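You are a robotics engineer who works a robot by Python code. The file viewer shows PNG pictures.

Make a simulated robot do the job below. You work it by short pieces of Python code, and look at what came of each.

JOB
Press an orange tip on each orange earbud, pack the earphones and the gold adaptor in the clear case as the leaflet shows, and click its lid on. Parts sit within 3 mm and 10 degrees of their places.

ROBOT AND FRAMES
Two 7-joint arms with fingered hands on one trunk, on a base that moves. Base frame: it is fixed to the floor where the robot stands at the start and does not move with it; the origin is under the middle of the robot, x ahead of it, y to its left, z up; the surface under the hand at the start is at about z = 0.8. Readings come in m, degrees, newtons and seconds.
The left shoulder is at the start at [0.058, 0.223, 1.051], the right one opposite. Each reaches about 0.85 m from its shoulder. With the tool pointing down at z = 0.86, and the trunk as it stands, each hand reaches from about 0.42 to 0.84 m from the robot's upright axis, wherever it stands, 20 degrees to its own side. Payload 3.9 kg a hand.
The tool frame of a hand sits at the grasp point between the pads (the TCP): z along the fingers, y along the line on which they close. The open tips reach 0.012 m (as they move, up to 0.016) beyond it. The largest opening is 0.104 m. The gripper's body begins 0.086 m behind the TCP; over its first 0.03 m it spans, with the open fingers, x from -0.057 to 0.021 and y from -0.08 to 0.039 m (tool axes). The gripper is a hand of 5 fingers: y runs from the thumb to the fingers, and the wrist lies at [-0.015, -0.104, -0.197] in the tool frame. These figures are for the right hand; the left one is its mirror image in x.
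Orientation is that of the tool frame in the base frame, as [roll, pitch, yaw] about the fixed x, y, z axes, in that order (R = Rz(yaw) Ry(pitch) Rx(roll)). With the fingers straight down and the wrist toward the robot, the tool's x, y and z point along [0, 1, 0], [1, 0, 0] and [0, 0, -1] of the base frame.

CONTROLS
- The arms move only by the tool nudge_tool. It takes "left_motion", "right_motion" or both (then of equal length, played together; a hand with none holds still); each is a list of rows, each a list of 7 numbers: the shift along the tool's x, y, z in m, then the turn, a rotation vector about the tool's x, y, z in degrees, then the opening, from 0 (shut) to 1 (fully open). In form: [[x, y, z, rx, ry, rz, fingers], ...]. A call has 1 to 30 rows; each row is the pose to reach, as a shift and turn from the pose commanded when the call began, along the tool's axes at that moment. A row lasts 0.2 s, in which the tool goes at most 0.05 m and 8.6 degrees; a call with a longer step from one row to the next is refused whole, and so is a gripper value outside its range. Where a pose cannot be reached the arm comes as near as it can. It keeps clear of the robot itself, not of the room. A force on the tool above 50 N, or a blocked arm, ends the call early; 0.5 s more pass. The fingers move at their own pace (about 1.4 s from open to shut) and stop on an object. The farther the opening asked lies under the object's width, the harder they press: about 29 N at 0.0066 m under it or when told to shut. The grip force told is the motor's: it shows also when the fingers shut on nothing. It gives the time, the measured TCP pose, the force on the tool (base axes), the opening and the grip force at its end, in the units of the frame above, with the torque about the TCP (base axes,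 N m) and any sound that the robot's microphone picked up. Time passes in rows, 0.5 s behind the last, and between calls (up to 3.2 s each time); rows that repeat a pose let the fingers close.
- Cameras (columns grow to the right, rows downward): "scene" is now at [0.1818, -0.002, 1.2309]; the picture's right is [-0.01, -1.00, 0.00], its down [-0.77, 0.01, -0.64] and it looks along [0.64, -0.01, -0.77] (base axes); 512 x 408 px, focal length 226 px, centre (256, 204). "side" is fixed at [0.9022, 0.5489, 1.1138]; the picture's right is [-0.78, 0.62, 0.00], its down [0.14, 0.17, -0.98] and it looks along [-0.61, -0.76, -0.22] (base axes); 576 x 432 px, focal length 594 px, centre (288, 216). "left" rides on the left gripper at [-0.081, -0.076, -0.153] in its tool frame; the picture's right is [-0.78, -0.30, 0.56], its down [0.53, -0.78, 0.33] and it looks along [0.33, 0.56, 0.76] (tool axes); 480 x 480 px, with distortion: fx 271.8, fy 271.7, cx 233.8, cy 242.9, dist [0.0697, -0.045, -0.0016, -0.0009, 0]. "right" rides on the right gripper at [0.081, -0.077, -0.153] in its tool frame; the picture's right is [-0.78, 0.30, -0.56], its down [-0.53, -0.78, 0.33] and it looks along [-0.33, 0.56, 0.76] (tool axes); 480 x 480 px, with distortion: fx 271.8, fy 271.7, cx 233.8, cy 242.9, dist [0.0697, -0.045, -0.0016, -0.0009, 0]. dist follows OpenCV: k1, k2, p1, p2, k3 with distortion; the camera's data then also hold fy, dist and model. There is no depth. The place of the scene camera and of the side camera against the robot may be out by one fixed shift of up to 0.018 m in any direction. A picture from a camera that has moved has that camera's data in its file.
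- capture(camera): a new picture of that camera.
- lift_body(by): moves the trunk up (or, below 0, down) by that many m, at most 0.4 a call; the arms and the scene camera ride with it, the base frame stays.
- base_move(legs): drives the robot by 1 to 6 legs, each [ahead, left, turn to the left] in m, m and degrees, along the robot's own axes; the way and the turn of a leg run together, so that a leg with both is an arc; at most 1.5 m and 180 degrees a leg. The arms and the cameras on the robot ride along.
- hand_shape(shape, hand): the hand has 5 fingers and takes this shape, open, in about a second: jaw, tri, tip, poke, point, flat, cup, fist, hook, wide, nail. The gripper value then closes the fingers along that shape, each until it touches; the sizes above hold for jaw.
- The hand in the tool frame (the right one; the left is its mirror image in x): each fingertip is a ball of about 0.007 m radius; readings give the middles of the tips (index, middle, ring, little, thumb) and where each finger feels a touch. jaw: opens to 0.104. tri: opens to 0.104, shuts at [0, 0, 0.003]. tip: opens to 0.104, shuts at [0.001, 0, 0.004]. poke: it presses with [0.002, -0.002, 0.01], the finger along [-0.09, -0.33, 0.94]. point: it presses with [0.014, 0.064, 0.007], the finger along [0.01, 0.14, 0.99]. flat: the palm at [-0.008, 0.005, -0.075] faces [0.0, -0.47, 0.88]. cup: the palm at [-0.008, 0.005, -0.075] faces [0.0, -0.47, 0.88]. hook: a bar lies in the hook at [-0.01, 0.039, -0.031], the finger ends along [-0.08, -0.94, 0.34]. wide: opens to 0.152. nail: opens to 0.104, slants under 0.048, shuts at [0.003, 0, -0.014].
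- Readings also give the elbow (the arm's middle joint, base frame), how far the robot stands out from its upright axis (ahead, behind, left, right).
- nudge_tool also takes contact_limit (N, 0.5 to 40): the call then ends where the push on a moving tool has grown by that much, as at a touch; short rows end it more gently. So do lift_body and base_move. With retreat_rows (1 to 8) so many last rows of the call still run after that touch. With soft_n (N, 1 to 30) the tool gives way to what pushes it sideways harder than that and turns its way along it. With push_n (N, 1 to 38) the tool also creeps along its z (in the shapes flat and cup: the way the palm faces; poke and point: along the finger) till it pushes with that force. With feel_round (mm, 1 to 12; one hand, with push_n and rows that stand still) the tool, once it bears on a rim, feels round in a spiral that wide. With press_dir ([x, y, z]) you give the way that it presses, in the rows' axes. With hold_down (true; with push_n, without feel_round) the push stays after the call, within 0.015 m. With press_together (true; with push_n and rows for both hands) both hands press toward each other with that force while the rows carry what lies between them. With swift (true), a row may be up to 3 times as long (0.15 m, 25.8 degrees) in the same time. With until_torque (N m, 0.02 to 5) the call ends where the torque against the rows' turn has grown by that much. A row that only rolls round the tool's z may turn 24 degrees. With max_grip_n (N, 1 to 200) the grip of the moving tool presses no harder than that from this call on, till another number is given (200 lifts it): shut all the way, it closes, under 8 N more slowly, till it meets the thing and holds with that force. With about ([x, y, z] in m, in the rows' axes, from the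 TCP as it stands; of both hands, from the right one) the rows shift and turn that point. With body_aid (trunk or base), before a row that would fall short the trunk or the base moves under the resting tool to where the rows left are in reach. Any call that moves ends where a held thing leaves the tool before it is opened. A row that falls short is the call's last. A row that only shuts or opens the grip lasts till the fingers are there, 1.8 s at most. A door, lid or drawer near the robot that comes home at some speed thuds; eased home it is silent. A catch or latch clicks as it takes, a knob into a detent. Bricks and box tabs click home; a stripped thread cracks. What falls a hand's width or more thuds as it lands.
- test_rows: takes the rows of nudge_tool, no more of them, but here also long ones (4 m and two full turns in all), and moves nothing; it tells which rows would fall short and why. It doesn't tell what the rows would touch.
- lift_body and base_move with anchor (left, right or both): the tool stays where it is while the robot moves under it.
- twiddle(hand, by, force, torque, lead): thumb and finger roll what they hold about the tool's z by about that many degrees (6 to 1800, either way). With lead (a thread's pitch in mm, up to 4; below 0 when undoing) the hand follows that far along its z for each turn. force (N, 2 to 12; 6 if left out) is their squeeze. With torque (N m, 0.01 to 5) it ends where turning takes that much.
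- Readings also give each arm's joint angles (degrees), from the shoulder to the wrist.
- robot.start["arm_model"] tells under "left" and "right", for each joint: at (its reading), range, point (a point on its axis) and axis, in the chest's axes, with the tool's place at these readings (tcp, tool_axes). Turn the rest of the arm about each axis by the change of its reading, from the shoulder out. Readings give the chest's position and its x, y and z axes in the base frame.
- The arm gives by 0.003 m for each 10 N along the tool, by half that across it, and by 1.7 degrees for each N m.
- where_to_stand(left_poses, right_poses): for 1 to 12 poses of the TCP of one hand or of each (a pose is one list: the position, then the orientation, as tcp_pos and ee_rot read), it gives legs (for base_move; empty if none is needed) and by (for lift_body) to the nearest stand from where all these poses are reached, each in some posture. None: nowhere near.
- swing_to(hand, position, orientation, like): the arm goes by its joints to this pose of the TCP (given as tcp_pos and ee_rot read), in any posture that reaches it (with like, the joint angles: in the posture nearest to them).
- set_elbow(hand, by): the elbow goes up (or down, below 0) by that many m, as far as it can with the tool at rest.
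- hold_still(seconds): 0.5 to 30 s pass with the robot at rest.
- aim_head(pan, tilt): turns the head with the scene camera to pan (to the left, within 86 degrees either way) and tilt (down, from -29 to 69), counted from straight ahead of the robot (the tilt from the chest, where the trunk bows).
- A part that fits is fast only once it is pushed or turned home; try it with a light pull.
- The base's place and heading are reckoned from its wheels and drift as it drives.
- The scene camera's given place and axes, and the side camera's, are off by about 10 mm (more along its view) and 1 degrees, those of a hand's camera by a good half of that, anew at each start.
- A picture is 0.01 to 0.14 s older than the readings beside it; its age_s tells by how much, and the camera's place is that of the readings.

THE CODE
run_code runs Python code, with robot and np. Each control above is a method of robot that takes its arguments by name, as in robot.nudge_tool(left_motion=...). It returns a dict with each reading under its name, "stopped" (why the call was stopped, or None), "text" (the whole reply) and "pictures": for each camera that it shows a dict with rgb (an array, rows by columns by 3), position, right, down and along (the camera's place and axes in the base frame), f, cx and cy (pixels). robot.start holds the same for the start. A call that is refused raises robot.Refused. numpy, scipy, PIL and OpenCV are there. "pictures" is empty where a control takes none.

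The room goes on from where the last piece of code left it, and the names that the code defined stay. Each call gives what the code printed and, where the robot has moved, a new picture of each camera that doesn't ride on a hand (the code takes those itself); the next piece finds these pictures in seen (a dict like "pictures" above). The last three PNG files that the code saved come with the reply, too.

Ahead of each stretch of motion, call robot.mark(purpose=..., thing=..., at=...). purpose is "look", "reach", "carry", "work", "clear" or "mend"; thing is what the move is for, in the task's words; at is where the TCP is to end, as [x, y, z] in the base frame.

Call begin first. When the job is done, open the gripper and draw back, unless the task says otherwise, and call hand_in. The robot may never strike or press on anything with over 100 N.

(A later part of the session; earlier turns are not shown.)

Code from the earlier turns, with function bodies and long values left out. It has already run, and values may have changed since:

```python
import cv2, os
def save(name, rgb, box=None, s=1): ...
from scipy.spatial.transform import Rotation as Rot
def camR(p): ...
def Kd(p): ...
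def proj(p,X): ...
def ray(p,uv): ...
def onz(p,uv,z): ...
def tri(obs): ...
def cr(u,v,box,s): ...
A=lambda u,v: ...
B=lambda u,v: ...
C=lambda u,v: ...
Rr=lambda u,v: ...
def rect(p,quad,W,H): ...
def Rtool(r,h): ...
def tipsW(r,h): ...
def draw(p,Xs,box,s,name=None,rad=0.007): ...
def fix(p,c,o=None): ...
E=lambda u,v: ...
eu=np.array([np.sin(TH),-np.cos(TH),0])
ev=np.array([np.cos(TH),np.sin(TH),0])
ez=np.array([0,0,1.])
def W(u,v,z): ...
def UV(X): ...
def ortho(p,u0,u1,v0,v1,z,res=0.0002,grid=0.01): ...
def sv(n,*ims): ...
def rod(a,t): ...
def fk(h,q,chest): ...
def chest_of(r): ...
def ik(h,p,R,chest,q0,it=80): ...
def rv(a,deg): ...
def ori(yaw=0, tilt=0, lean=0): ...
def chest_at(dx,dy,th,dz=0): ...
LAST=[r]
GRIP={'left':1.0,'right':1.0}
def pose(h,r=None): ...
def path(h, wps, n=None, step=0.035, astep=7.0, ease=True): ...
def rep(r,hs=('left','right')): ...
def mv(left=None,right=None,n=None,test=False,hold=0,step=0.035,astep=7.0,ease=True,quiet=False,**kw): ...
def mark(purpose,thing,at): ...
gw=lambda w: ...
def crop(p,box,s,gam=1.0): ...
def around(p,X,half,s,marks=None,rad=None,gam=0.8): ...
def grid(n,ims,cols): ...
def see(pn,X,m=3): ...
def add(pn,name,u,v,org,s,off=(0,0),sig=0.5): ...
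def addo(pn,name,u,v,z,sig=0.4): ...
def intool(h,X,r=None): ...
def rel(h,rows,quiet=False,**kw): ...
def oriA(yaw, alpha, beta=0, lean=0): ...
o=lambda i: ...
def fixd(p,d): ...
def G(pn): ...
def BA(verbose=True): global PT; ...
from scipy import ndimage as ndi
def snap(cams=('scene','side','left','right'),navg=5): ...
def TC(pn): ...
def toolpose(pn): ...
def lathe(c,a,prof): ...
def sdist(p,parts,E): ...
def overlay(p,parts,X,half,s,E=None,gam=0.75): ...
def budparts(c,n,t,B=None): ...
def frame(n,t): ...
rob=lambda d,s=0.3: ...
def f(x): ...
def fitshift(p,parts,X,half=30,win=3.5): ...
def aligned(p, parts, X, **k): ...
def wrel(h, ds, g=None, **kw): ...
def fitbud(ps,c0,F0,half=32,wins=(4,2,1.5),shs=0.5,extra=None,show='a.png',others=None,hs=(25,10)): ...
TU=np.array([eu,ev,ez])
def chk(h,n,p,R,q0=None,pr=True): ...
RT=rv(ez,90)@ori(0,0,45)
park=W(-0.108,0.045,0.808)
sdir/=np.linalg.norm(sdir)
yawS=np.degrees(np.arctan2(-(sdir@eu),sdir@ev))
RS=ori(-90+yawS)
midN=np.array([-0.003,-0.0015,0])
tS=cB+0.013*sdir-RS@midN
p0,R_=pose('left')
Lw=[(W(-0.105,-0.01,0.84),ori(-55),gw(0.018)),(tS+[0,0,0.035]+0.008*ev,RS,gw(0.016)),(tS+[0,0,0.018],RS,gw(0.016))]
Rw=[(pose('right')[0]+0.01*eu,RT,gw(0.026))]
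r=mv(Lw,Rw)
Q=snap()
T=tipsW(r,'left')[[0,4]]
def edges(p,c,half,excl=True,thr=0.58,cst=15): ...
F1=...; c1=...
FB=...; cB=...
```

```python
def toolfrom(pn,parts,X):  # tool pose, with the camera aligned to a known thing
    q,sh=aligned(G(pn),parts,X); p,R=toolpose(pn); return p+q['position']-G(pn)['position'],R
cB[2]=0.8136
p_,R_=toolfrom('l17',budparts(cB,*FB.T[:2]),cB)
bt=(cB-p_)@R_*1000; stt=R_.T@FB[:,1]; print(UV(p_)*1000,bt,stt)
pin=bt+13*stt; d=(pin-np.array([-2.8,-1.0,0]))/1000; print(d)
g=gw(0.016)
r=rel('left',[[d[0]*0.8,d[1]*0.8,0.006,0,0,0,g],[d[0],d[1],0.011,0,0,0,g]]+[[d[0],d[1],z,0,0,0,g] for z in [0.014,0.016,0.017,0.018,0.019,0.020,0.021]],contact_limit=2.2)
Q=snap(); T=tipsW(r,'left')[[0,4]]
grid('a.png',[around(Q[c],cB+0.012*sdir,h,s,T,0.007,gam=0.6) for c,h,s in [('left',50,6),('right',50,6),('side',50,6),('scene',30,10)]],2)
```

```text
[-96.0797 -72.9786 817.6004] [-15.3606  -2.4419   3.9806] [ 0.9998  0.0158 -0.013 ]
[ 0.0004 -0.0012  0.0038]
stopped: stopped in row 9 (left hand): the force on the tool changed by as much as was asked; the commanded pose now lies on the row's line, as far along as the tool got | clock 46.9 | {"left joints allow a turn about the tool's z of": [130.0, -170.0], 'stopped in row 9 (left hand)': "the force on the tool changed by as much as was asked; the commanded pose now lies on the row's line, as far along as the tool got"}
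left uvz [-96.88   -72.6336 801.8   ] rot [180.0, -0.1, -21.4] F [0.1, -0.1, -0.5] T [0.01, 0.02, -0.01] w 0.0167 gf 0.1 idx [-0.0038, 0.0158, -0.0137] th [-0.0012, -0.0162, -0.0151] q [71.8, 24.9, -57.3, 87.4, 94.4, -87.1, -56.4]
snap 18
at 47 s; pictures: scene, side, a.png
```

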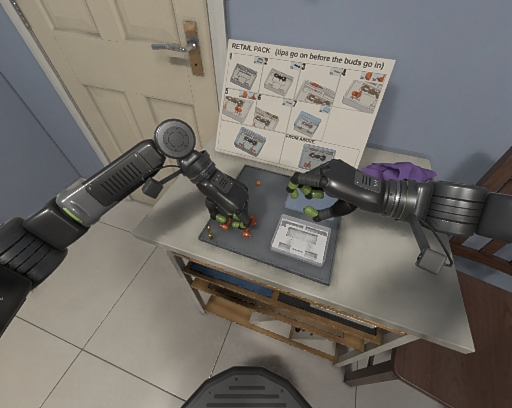

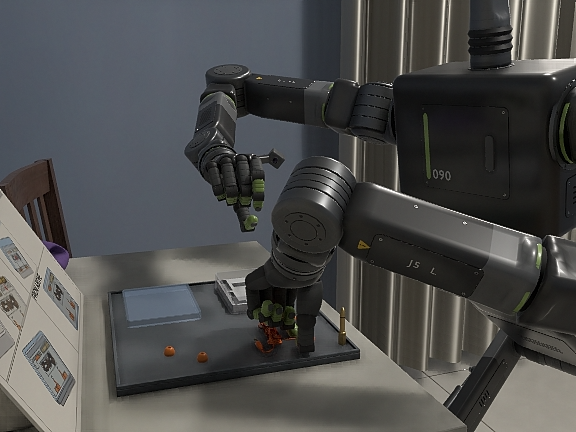

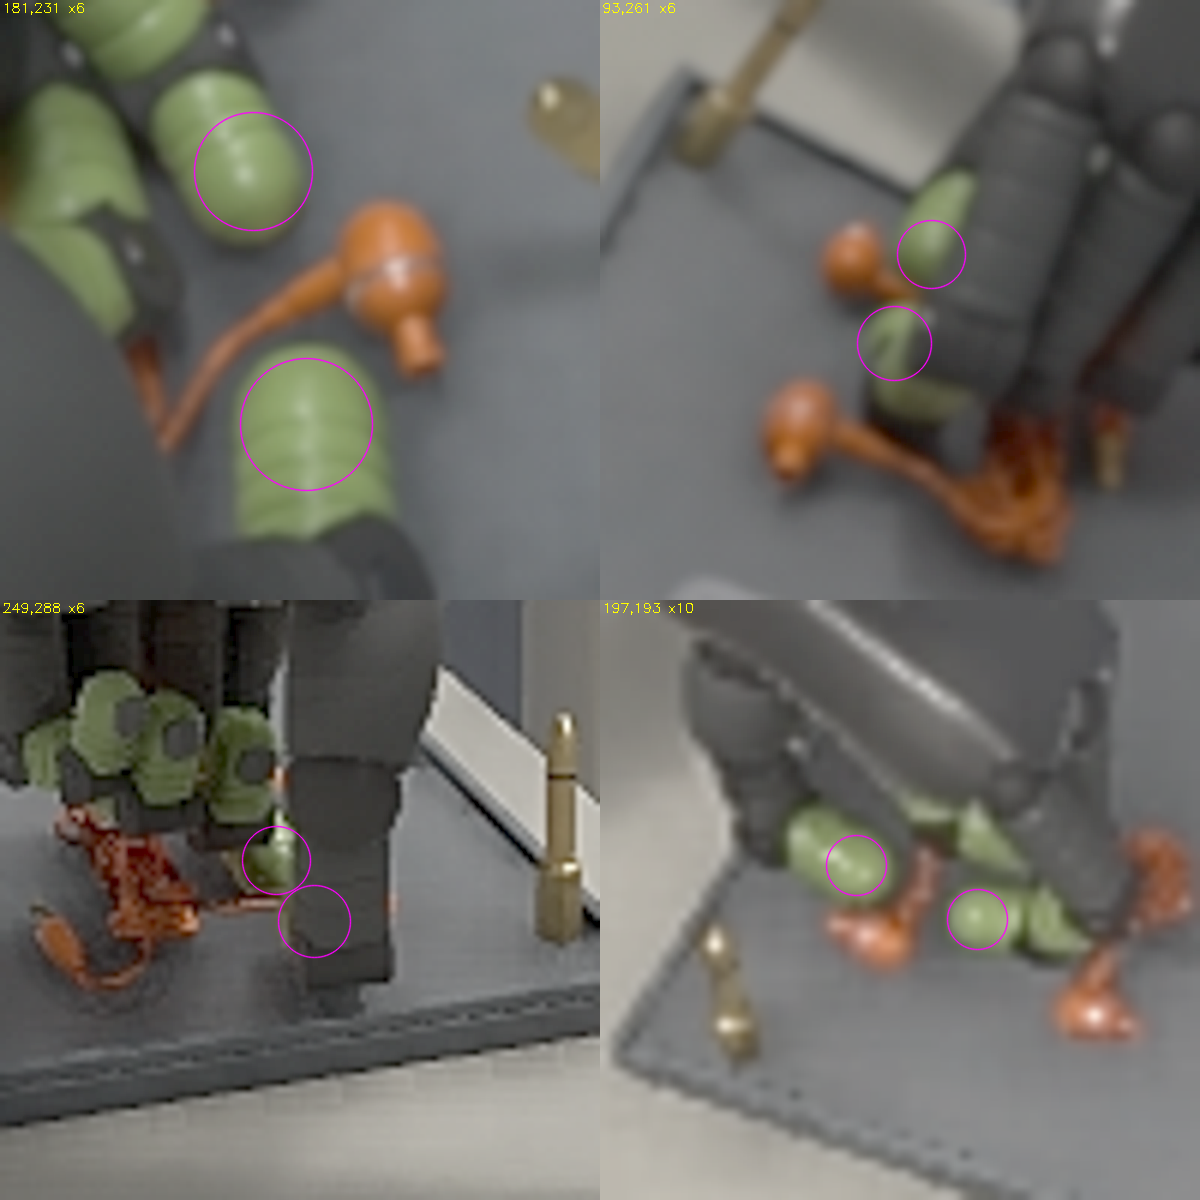

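```python
ct,Ft=fitbud([TC('l18')],np.array([-0.0158,-0.001,-0.012]),frame(np.array([0,-1.,0]),np.array([1.,0,0])),shs=0.01,extra=lambda c,F:[(c[2]+0.0122)/0.0005,F[2,0]/0.03,F[2,1]/0.03],show='b.png',hs=(30,10))
print(ct*1000,Ft[:,0],Ft[:,1])
```

```text
shift [0. 0.] sd mm [0.21 0.26 0.44] deg [1.2 1.1 0.6]
[-16.298   -1.917  -12.4189] [ 0.0289 -0.9992 -0.0271] [ 0.9996  0.0291 -0.0073]
at 47 s; pictures: b.png
```

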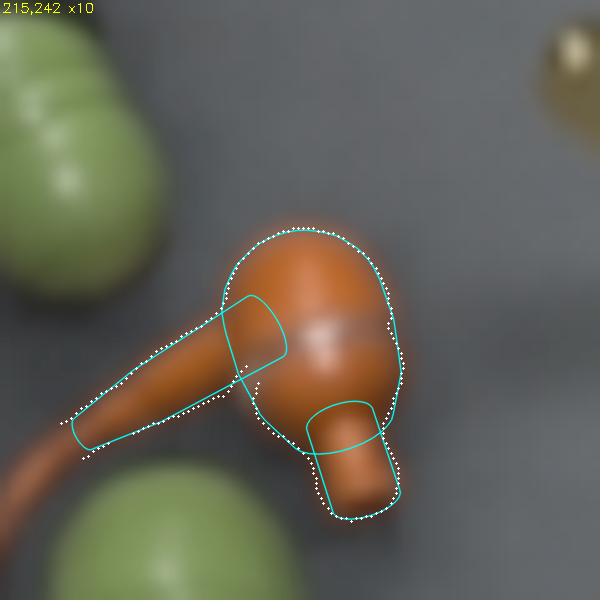

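```python
r=rel('left',[[0,0,0,0,0,0,0.0]]*2,max_grip_n=5,push_n=3)
Q=snap(); a=[around(Q[c],cB+0.008*sdir,h,s,gam=0.6) for c,h,s in [('left',40,6),('right',40,6),('scene',24,10)]]
mark('carry','left orange earbud',pose('left')[0]+[0,0,0.02])
r=rel('left',[[0,0,-z,0,0,0,0.0] for z in [0.005,0.012,0.020]])
Q=snap()
grid('a.png',a+[around(Q[c],cB+0.008*sdir+[0,0,0.02],h,s,gam=0.6) for c,h,s in [('left',40,6),('right',40,6),('scene',24,10)]],3)
```

```text
stopped: None | clock 49.3 | {'left_mean force': [-1.25, -0.46, 3.37], 'left_touch': [[-0.0046, 0.0027, -0.0106], None, None, None, [-0.004, -0.0042, -0.0116]], 'right_mean force': [0.32, 0.02, 0.3], "left joints allow a turn about the tool's z of": [130.0, -170.0]}
left uvz [-96.88   -72.6336 801.4   ] rot [180.0, -0.1, -21.4] F [-2.3, -0.2, 3.1] T [-0.01, 0.04, 0.0] w 0.0003 gf 4.7 idx [-0.0046, 0.0041, -0.0145] th [-0.0023, -0.0089, -0.0161] q [71.8, 24.9, -57.3, 87.2, 94.5, -87.1, -56.5]
snap 19
stopped: None | clock 50.5 | {'left_touch': [[-0.0033, -0.0014, -0.0107], None, None, None, [-0.0027, -0.0038, -0.0109]], "left joints allow a turn about the tool's z of": [130.0, -170.0]}
left uvz [-97.3874 -71.008  819.5   ] rot [180.0, -0.1, -21.4] F [-0.1, 0.1, 0.4] T [-0.02, 0.0, -0.01] w 0.0003 gf 4.5 idx [-0.0046, 0.0041, -0.0145] th [-0.0034, -0.0092, -0.0159] q [73.4, 24.7, -56.4, 87.7, 95.3, -88.5, -54.9]
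snap 20
at 51 s; pictures: scene, side, a.png
```

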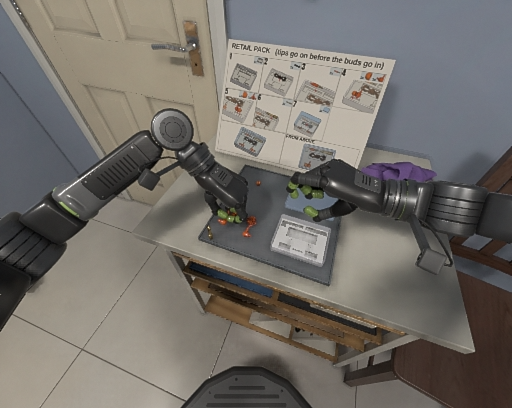

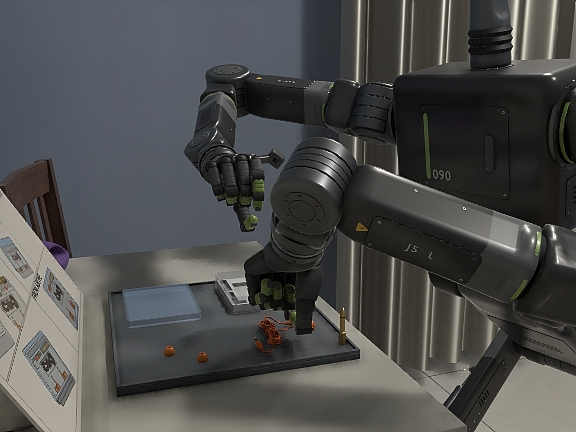

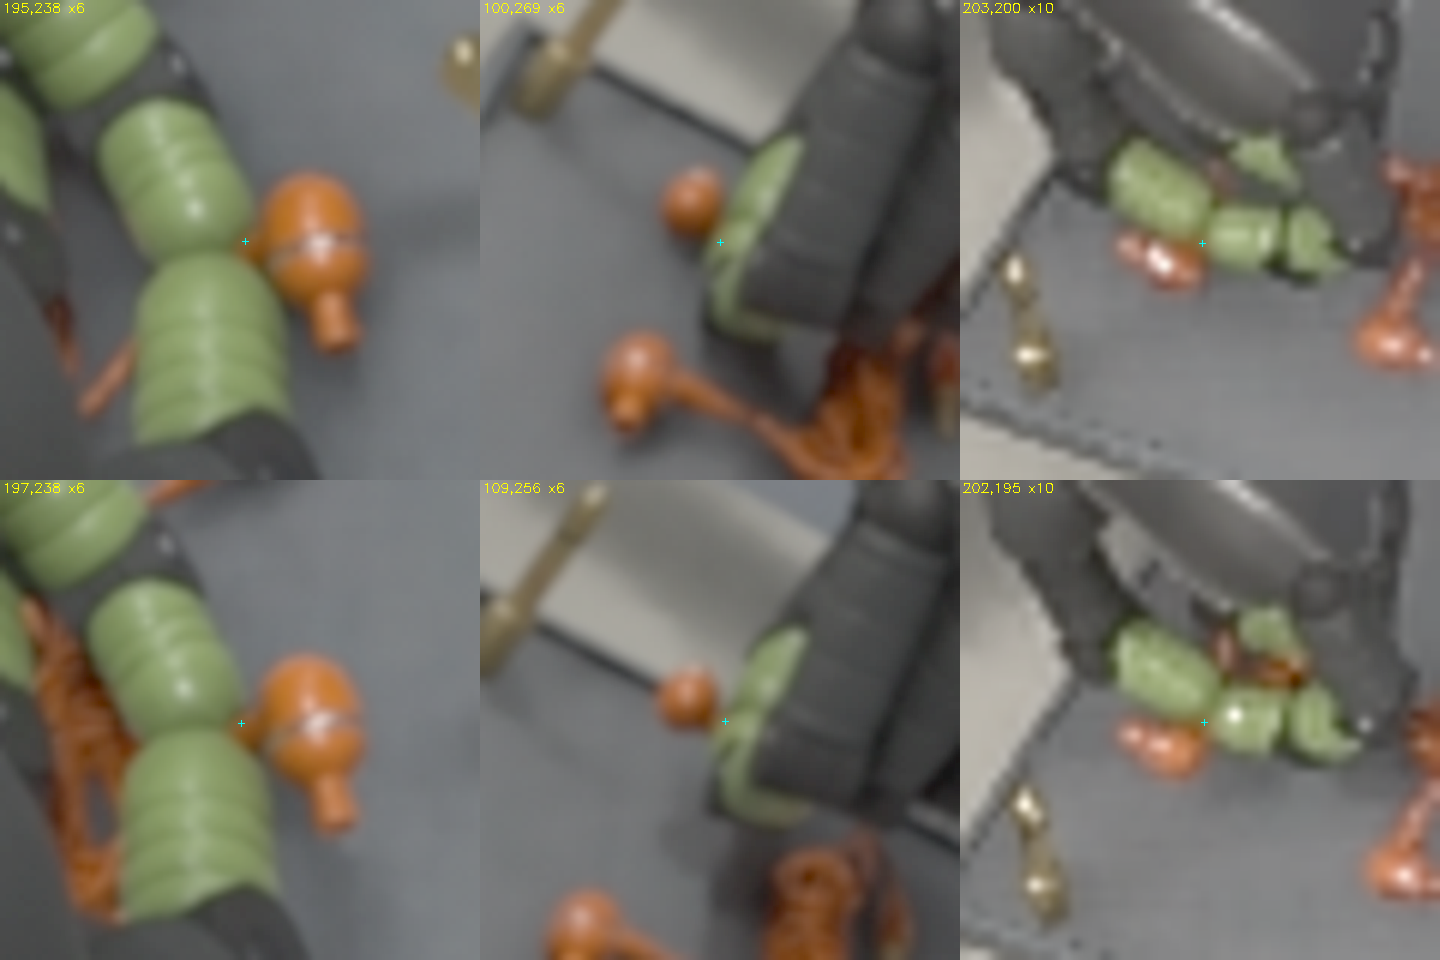

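```python
def inframe(p,pos,R):  # camera p expressed in the frame (pos,R)
    q=dict(p); q['position']=(p['position']-pos)@R
    for k in('right','down','along'): q[k]=R.T@p[k]
    return q
def views_in(h,i,others):
    pos,R=toolpose(h[0]+str(i)); return [TC(h[0]+str(i))]+[inframe(G(o+str(i)),pos,R) for o in others]
def fitbud2(ps,c0,F0,shs,**k):
    return fitbud(ps,c0,F0,shs=np.repeat(shs,2),**k)
ct,Ft=fitbud2(views_in('left',20,'r'),np.array([-0.0168,-0.002,-0.0115]),Ft,[0.05,1.0],show='b.png',hs=(30,9))
print(ct*1000,Ft[:,0],Ft[:,1])
RB=rv(ez,90)@ori(-90,0,-45)
cH=W(-0.07,-0.062,0.86)
pB=cH-RB@ct
cA=np.array([0.0007,-0.001,-0.0100])
def takepose(c,F,h='right'):
    n,s=F[:,0],F[:,1]; x=n if h=='right' else -n
    R=np.array([x,np.cross(s,x),s]).T; ca=cA*([1,1,1] if h=='right' else [-1,1,1])
    return c-R@ca,R
pA,RA=takepose(cH,RB@Ft)
print(UV(pA),np.degrees(Rot.from_matrix(RA.T@RT).as_rotvec()))
Lw=[(W(-0.088,-0.058,0.835),ori(-75,-3),0),(W(-0.078,-0.055,0.845),ori(-35,-20),0),(pB,RB,0)]
Rw=[(pA-0.032*RA[:,2],RA,gw(0.024))]
t=mv(Lw,Rw,test=True)
```

```text
shift [ 0.   -0.    0.03  1.69] sd mm [0.31 0.41 0.73] deg [0.9 1.1 0.7]
[-16.9478  -3.722  -11.1959] [ 0.2387 -0.9354  0.2607] [0.7294 0.35   0.5878]
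[-0.072  -0.0579  0.851 ] [-38.977   18.6714   9.8521]
18 every row is in reach
left fingertips at the last pose, as now bent (base frame): [[0.489, 0.016, 0.853], [0.497, 0.055, 0.875], [0.5, 0.072, 0.868], [0.502, 0.083, 0.864], [0.478, 0.023, 0.854]]
right fingertips at the last pose, as now bent (base frame): [[0.47, 0.032, 0.896], [0.46, 0.006, 0.928], [0.471, -0.001, 0.941], [0.478, -0.006, 0.952], [0.457, -0.007, 0.893]]
at 51 s; pictures: scene, side, b.png
```

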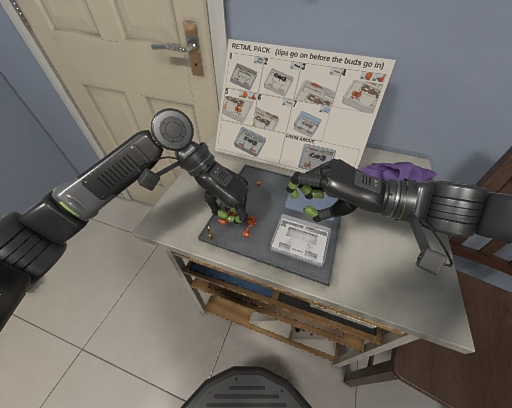

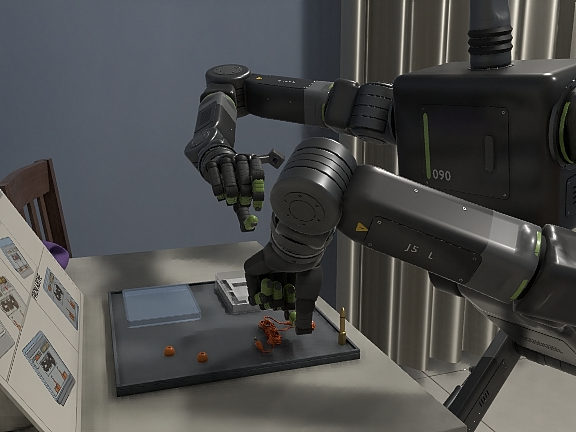

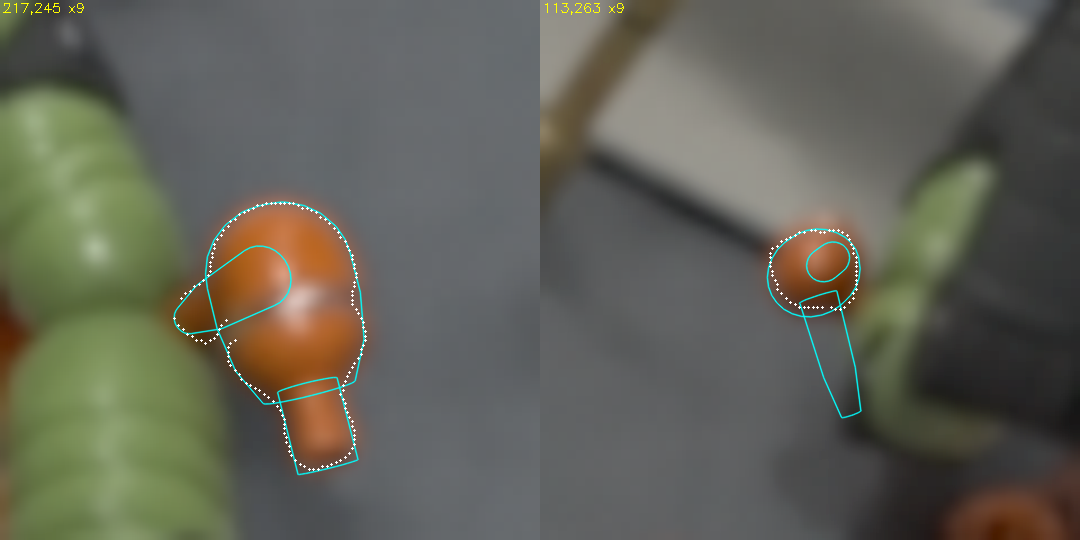

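```python
def stemprior(P0): 
    def g(c,F):
        d=P0-c; d=d-F[:,1]*(d@F[:,1]); return d/0.0002
    return g
ct,Ft=fitbud2(views_in('left',20,'r'),np.array([-0.0168,-0.003,-0.0115]),frame(np.array([0,-1.,0]),np.array([1.,0,0])),[0.05,1.0],show='b.png',hs=(30,9),extra=stemprior(np.array([-0.0035,-0.0025,-0.0102])))
print(ct*1000,Ft[:,0],Ft[:,1])
```

```text
shift [-0.   -0.   -0.09  2.01] sd mm [0.22 0.22 0.45] deg [1.5 2.  0.8]
[-17.0751  -4.018  -11.4534] [ 0.1075 -0.9938 -0.0286] [0.9902 0.1045 0.0926]
at 51 s; pictures: b.png
```

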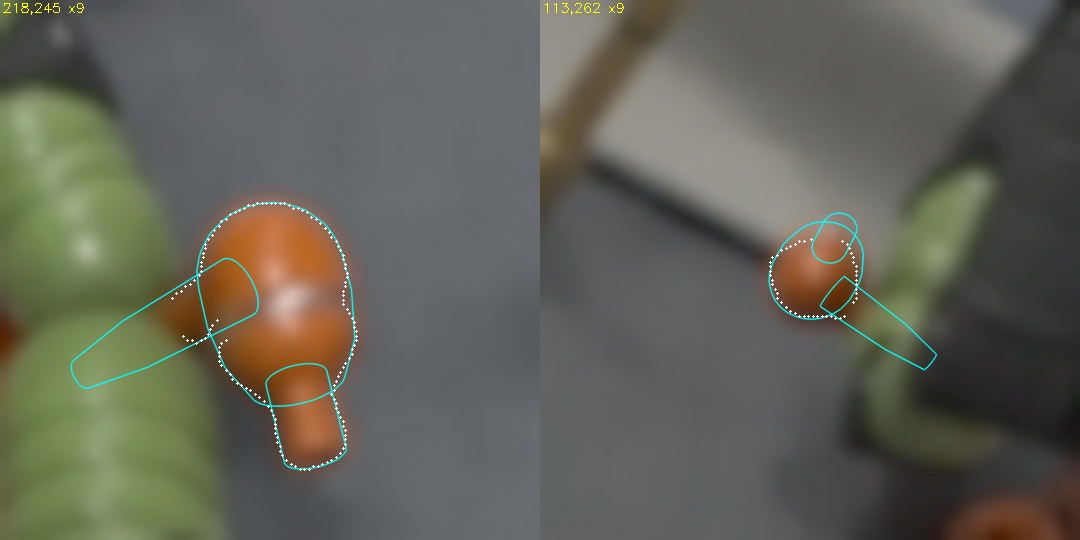

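```python
pB=cH-RB@ct
pA,RA=takepose(cH,RB@Ft)
print(UV(pA),np.degrees(Rot.from_matrix(RA.T@RT).as_rotvec()))
Lw=[(W(-0.088,-0.058,0.835),ori(-75,-3),0),(W(-0.078,-0.055,0.845),ori(-35,-20),0),(pB,RB,0)]
Rw=[(pA-0.032*RA[:,2],RA,gw(0.024))]
t=mv(Lw,Rw,test=True)
assert 'every row is in reach' in t['text']
mark('carry','left orange earbud',pB)
r=mv(Lw,Rw)
Q=snap()
grid('a.png',[around(Q[c],cH,h,s,gam=0.6) for c,h,s in [('left',75,4),('right',75,4),('side',60,5),('scene',50,6)]],2)
```

```text
[-0.077  -0.0602  0.853 ] [-5.2218  6.0931 -1.9226]
18 every row is in reach
left fingertips at the last pose, as now bent (base frame): [[0.489, 0.016, 0.853], [0.497, 0.055, 0.875], [0.5, 0.072, 0.867], [0.503, 0.083, 0.863], [0.478, 0.023, 0.853]]
right fingertips at the last pose, as now bent (base frame): [[0.471, 0.005, 0.902], [0.463, -0.035, 0.912], [0.474, -0.048, 0.917], [0.482, -0.058, 0.923], [0.459, -0.024, 0.876]]
stopped: None | clock 55.1 | {'left_touch': [[-0.0029, -0.0007, -0.0099], None, None, None, [-0.0039, -0.0041, -0.01]], "left joints allow a turn about the tool's z of": [190.0, -170.0], "right joints allow a turn about the tool's z of": [40.0, -90.0]}
left uvz [-72.511  -59.0424 839.5   ] rot [179.8, 45.0, 69.4] F [1.2, 0.5, -0.1] T [0.01, 0.02, -0.01] w 0.0003 gf 5.0 idx [-0.0046, 0.0041, -0.0145] th [-0.0034, -0.0092, -0.0159] q [52.1, 35.9, -43.8, 111.5, 68.2, -58.3, 47.6]
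right uvz [-57.6199 -65.0677 878.4   ] rot [139.7, 3.0, 153.8] F [0.0, -0.3, 0.7] T [0.04, 0.0, -0.01] w 0.025 gf 0.0 idx [0.0015, 0.0196, -0.0138] th [0.0019, -0.0208, -0.0151] q [84.3, 51.7, -89.6, 121.5, -145.9, 10.7, -140.3]
snap 21
at 55 s; pictures: scene, side, a.png
```

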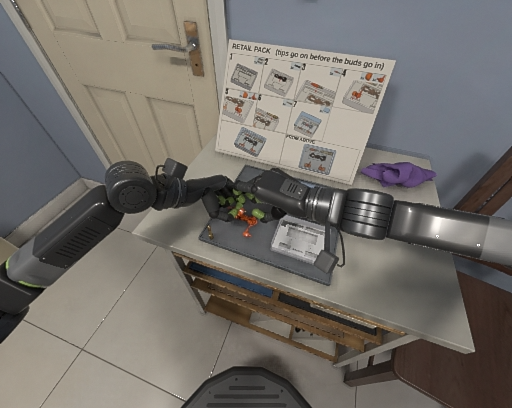

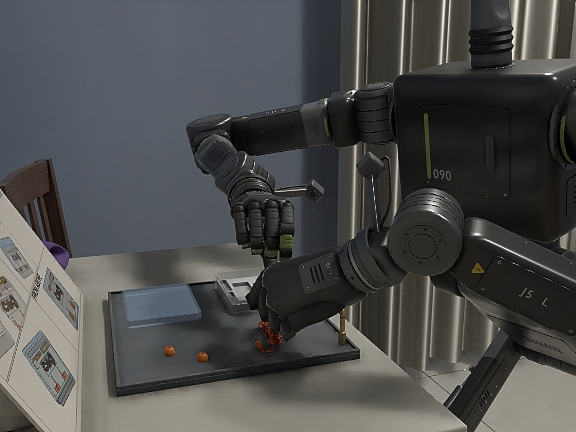

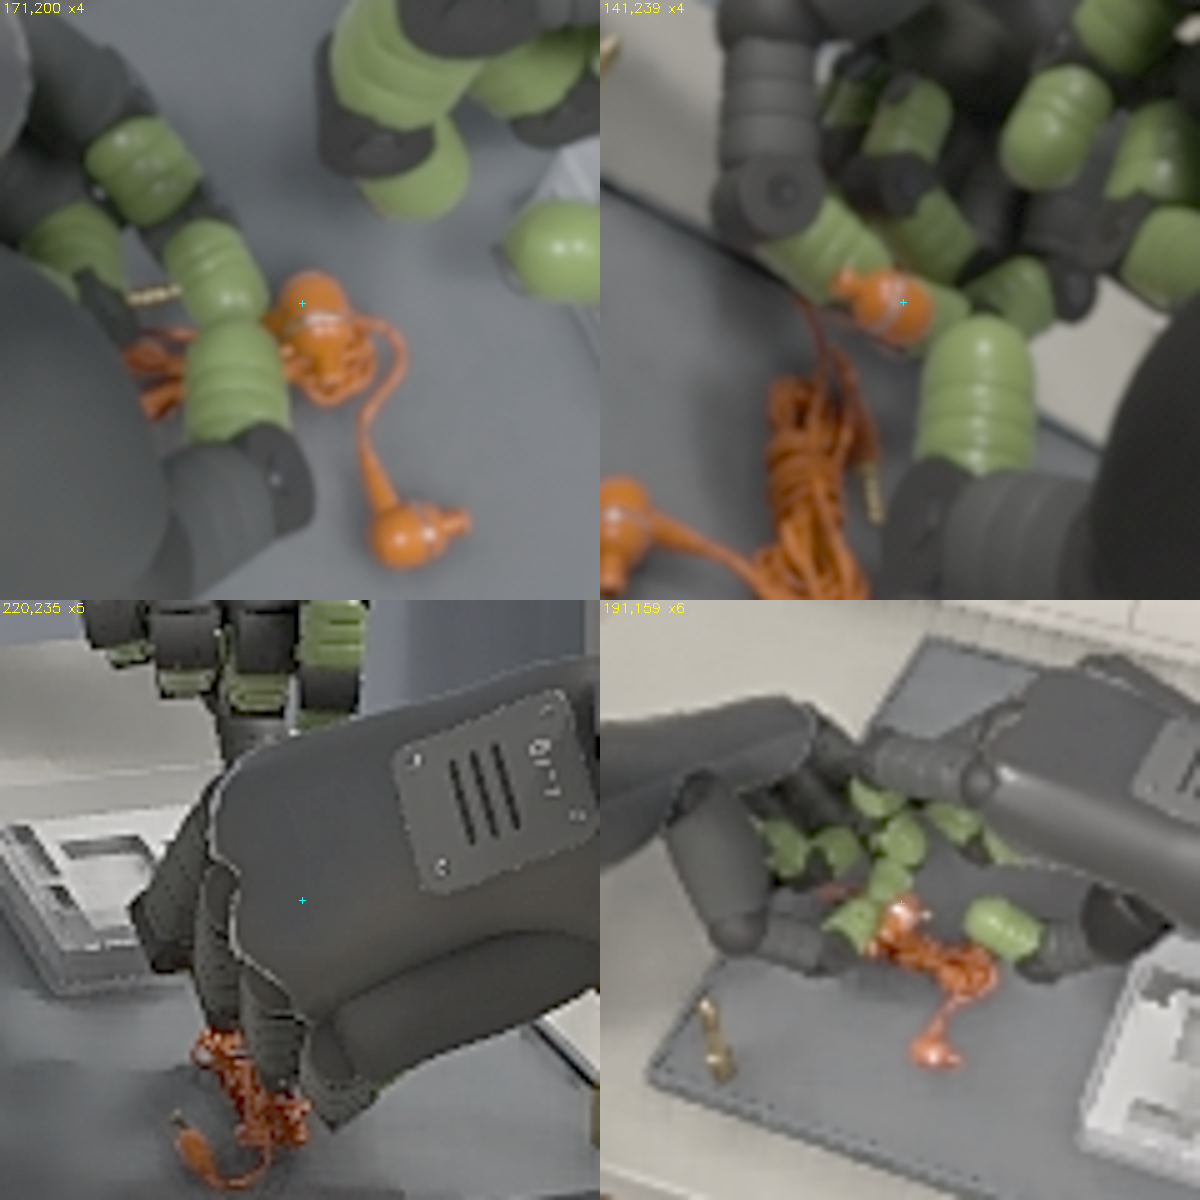

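```python
def edges(p,c,half,excl=None,thr=0.58,cst=15):
    if excl is None: excl=p.get('excl',True)
    if p['f']>500: cst=70; thr=0.5
    x0,y0=max(0,int(c[0])-half),max(0,int(c[1])-half); im=p['rgb'][y0:y0+2*half,x0:x0+2*half].astype(float)
    s=4; im=cv2.resize(im,None,fx=s,fy=s,interpolation=cv2.INTER_CUBIC); im=ndi.gaussian_filter(im,(1,1,0))
    grn=(im[...,1]-im[...,2]>0.16*im[...,1])&(im[...,1]-im[...,0]>0.06*im[...,1])&(im[...,1]>35)
    o=(im[...,0]-im[...,1])/(im[...,0]+im[...,1]+cst)
    hi=np.clip(ndi.maximum_filter(o,6*s+1),0.2,0.33); lo=np.clip(ndi.minimum_filter(o,6*s+1),-0.1,0.03)
    m=(o>lo+thr*(hi-lo)); m=ndi.binary_fill_holes(ndi.binary_closing(m,iterations=3))
    cs,_=cv2.findContours(m.astype(np.uint8),cv2.RETR_EXTERNAL,cv2.CHAIN_APPROX_NONE)
    P_=np.vstack([k[:,0] for k in cs if len(k)>25])
    ok=(P_.min(1)>4)&(P_[:,0]<m.shape[1]-5)&(P_[:,1]<m.shape[0]-5)
    if excl: ok&=~ndi.binary_dilation(ndi.binary_opening(grn,iterations=2),iterations=int(2.5*s))[P_[:,1],P_[:,0]]
    return ((P_[ok]+0.5)/s-0.5+[x0,y0])[::2]
pl,Rl=toolpose('l21'); pr,Rr_=toolpose('r21')
vr=dict(inframe(G('r21'),pl,Rl),excl=False)
c2,F2=fitbud2([TC('l20'),vr],ct,Ft,[0.05,1.5],show='b.png',hs=(25,11),extra=stemprior(np.array([-0.0035,-0.0025,-0.0102])))
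print(c2*1000,F2[:,0],F2[:,1])
grid('a.png',[overlay(TC('l21'),budparts(c2,*F2.T[:2]),c2,25,11),around(TC('l21'),c2,25,11),around(vr,c2,25,11)],3)
cw=pl+Rl@c2; Fw=Rl@F2
p_,R_=pr,Rr_
q,sh=aligned(dict(G('r21'),excl=False),budparts(cw,*Fw.T[:2]),cw); p_=pr+q['position']-G('r21')['position']
print(sh,(cw-p_)@R_*1000,R_.T@Fw[:,0],R_.T@Fw[:,1])
```

```text
shift [ 0.    0.01  0.6  -2.78] sd mm [0.13 0.13 0.23] deg [0.7 0.8 0.5]
[-16.6049  -3.5431 -10.5792] [ 0.0963 -0.9953 -0.0125] [0.995  0.0959 0.0276]
[ 0.6126 -2.8086] [-1.7437 -4.5401 21.4085] [ 0.9997 -0.0222 -0.0131] [0.0145 0.0625 0.9979]
at 55 s; pictures: b.png, a.png
```

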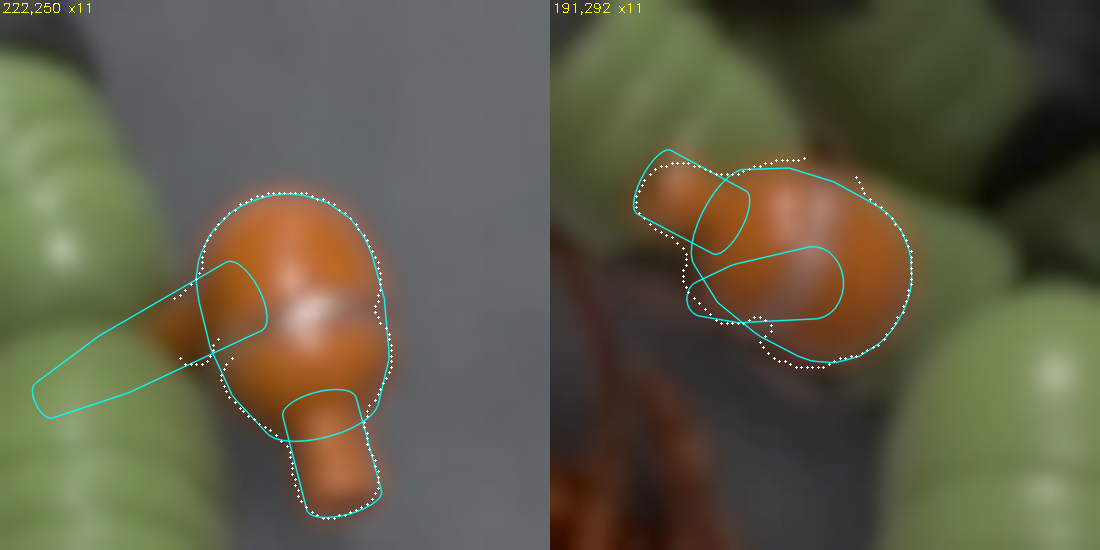

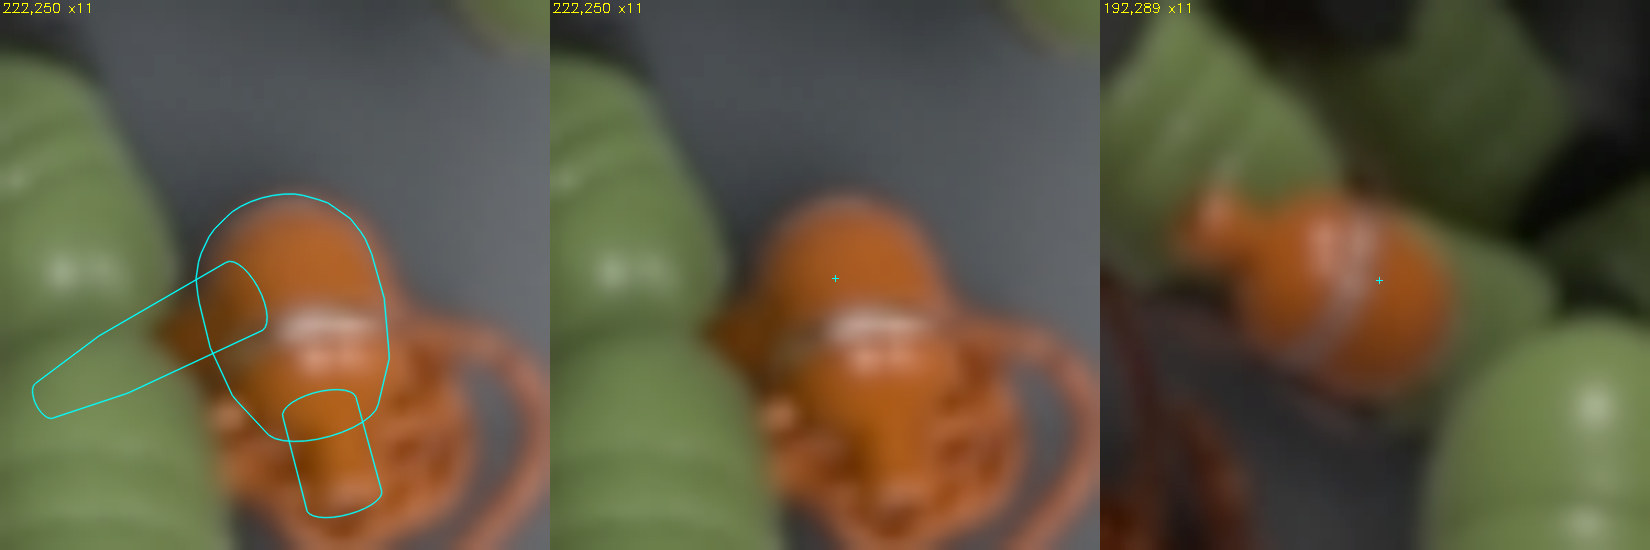

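```python
d=(np.array([-1.7,-4.8,21.6])-cA*1000)/1000; g=gw(0.022)
mark('reach','left orange earbud',pose('right')[0]+pose('right')[1]@d)
r=rel('right',[[d[0]*a,d[1]*a,d[2]*b,0,0,0,g] for a,b in [(0.5,0.25),(0.9,0.5),(1,0.7),(1,0.87),(1,1.0),(1,1.0)]],contact_limit=4)
Q=snap(); T=tipsW(r,'right')[[0,4]]
grid('a.png',[around(Q[c],cw,h,s,gam=0.6) for c,h,s in [('left',50,6),('right',50,6),('side',50,6),('scene',30,10)]],2)
```

```text
stopped: None | clock 57.4 | {'left_touch': [[-0.0028, -0.0006, -0.0098], None, None, None, [-0.0029, -0.0039, -0.0108]], "right joints allow a turn about the tool's z of": [40.0, -90.0]}
right uvz [-73.2262 -58.5643 853.3   ] rot [139.7, 3.0, 153.8] F [-0.3, 0.1, 0.5] T [0.0, -0.02, -0.02] w 0.0227 gf 0.0 idx [0.0026, 0.0178, -0.014] th [0.0018, -0.0191, -0.0157] q [79.4, 48.1, -88.0, 117.2, -148.9, 9.9, -141.2]
snap 22
at 57 s; pictures: scene, side, a.png
```

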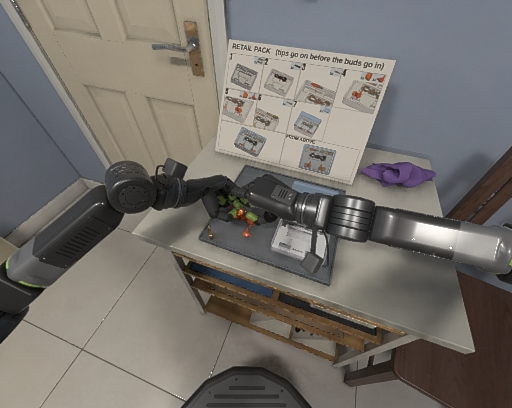

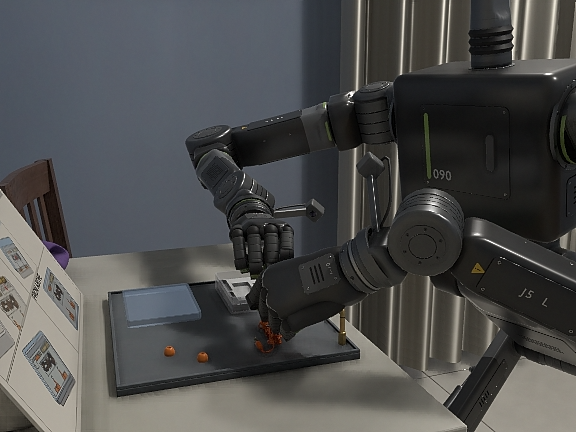

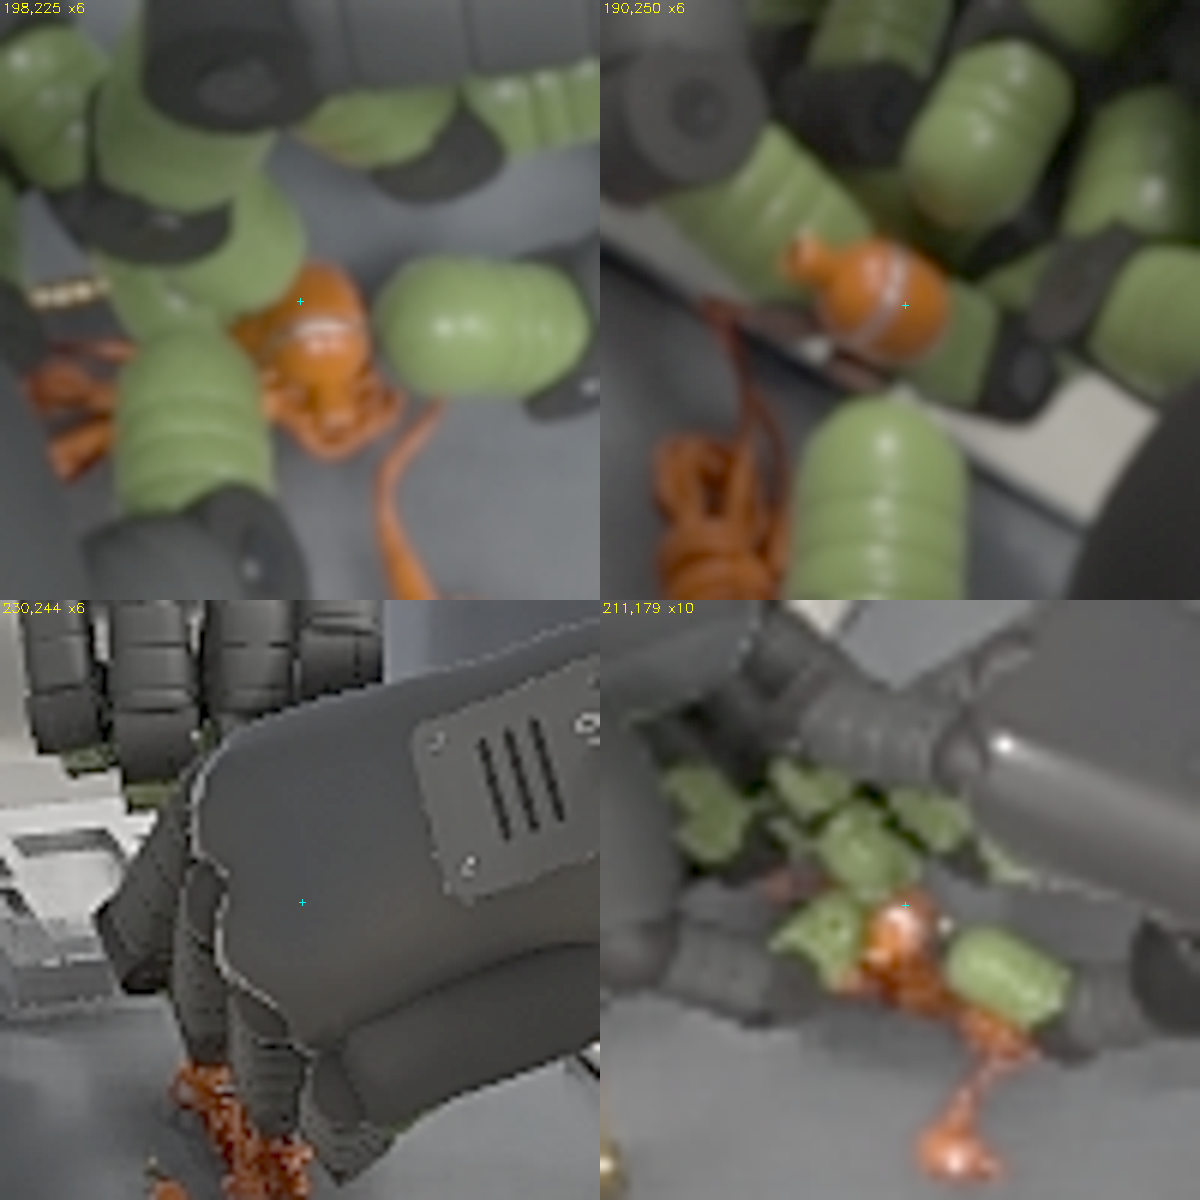

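```python
vs=views_in('right',22,'l')
o1,o2=(190,250),(198,225)
for nme,a,b in [('thumb',(280,483),(446,326)),('index',(368,163),(228,243)),('bud',(293,306),(313,313))]:
    X,e=tri([(vs[0],cr(*a,o1,6)),(vs[1],cr(*b,o2,6))]); print(nme,X*1000,e)
pr,Rr_=toolpose('r22')
c3,F3=fitbud2([dict(TC('r22'),excl=False)],(cw-pr)@Rr_,Rr_.T@Fw,[0.01],show='b.png',hs=(25,11),extra=lambda c,F:np.r_[(c[2]+0.010)/0.0002,(F[:,1]-Rr_.T@Fw[:,1])/0.02,(F[:,0]-Rr_.T@Fw[:,0])/0.05])
print(c3*1000,F3[:,0],F3[:,1])
```

```text
thumb [  1.6932 -19.3866 -15.5826] [array([0.1, 0. ]), array([-0. ,  0.1])]
index [  1.1488  17.9444 -13.4067] [array([0.1, 0. ]), array([-0. ,  0.1])]
bud [  2.8788  -0.0036 -10.1969] [array([0.3, 0. ]), array([-0. ,  0.3])]
shift [0. 0.] sd mm [0.14 0.14 0.2 ] deg [0.7 0.6 0.7]
[ 1.8066  0.3462 -9.9792] [ 0.9941 -0.0988 -0.0436] [0.0499 0.062  0.9968]
at 57 s; pictures: b.png
```

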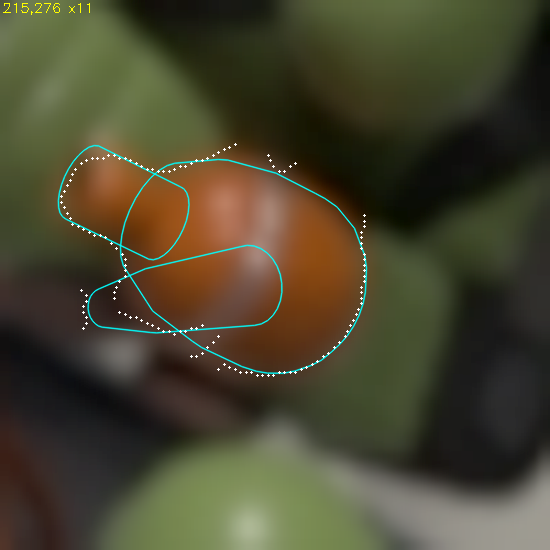

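```python
r=rel('right',[[0.0013,0.0015,0,0,0,0,gw(0.019)],[0.0013,0.0015,0,0,0,0,0.0],[0.0013,0.0015,0,0,0,0,0.0]],max_grip_n=7)
Q=snap()
grid('a.png',[around(Q[c],cw,h,s,gam=0.6) for c,h,s in [('left',40,7),('right',40,7),('scene',20,14)]],3)
```

```text
stopped: None | clock 59.1 | {'left_mean force': [0.17, -0.17, -0.28], 'left_touch': [[-0.0031, -0.0006, -0.0102], None, None, None, [-0.0035, -0.0041, -0.0107]], 'right_mean force': [0.16, 0.06, 0.42], 'right_touch': [[0.0008, 0.004, -0.0095], None, None, None, [0.0032, -0.0065, -0.0131]], "right joints allow a turn about the tool's z of": [40.0, -90.0]}
right uvz [-75.1074 -59.8097 852.8   ] rot [139.7, 3.0, 153.8] F [-0.1, -1.1, 1.8] T [-0.03, 0.0, -0.01] w 0.0072 gf 6.7 idx [0.0036, 0.0091, -0.0138] th [0.0031, -0.0123, -0.0161] q [79.3, 47.9, -87.9, 117.2, -148.9, 10.1, -141.2]
snap 23
at 59 s; pictures: scene, side, a.png
```

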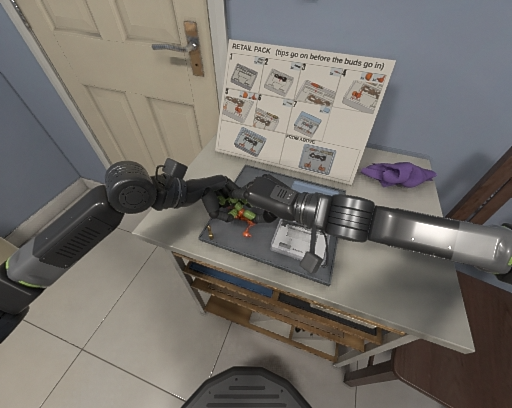

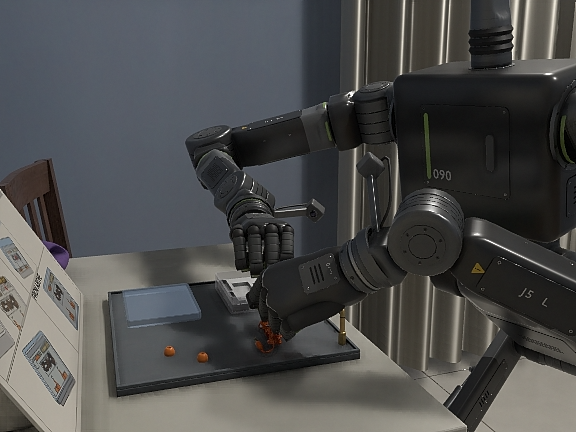

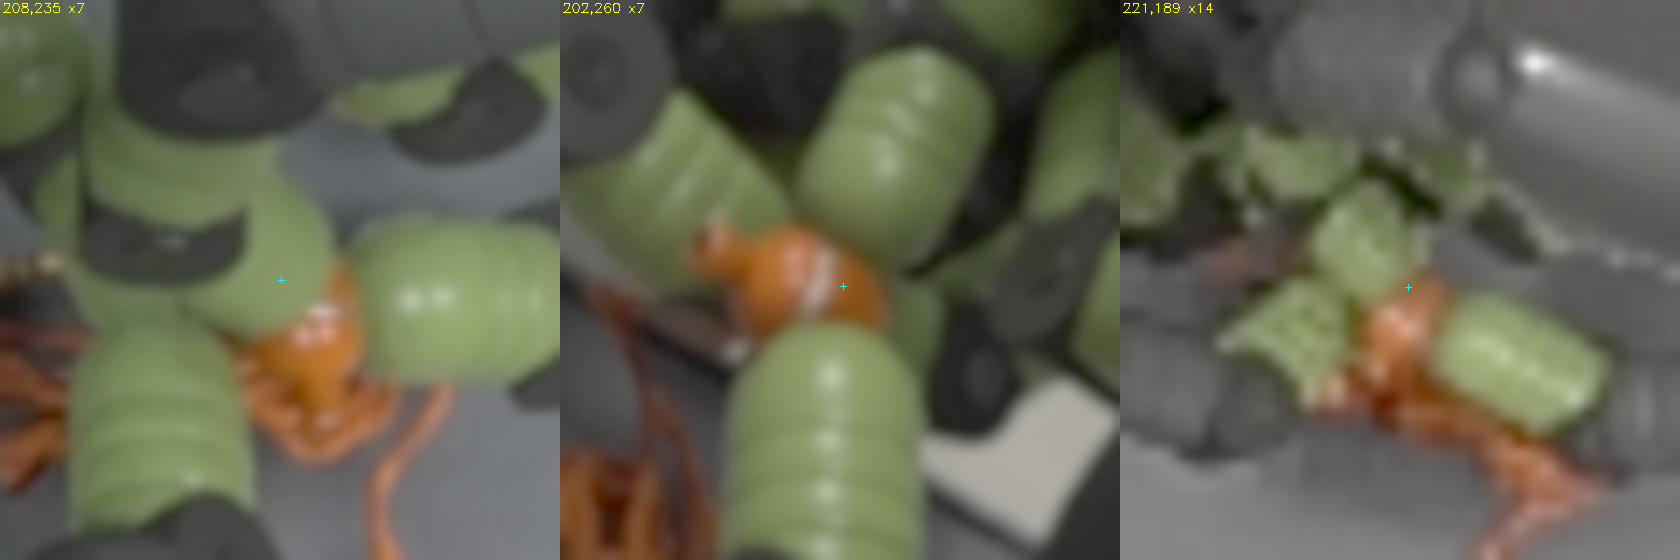

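```python
g=gw(0.016)
p0,R_=pose('left')
mark('clear','left orange earbud',p0+R_@np.array([0.012,0,-0.035]))
r=rel('left',[[0,0,0,0,0,0,g],[0.003,0,-0.004,0,0,0,g],[0.007,0,-0.015,0,0,0,g],[0.012,0,-0.035,0,0,0,g]])
Q=snap()
grid('a.png',[around(Q[c],cw,h,s,gam=0.6) for c,h,s in [('left',40,7),('right',40,7),('scene',20,14)]],3)
```

```text
stopped: None | clock 61.2 | {'right_touch': [[0.0016, 0.0038, -0.0093], None, None, None, [0.0018, -0.007, -0.0084]], "left joints allow a turn about the tool's z of": [180.0, -170.0]}
left uvz [-106.7473  -58.4027  855.9   ] rot [179.8, 45.0, 69.3] F [-0.3, -1.0, -0.1] T [-0.01, 0.0, -0.01] w 0.0169 gf 0.0 idx [-0.0028, 0.0159, -0.0127] th [-0.0023, -0.0165, -0.0154] q [53.5, 39.2, -40.9, 109.8, 74.6, -59.6, 43.3]
snap 24
at 61 s; pictures: scene, side, a.png
```

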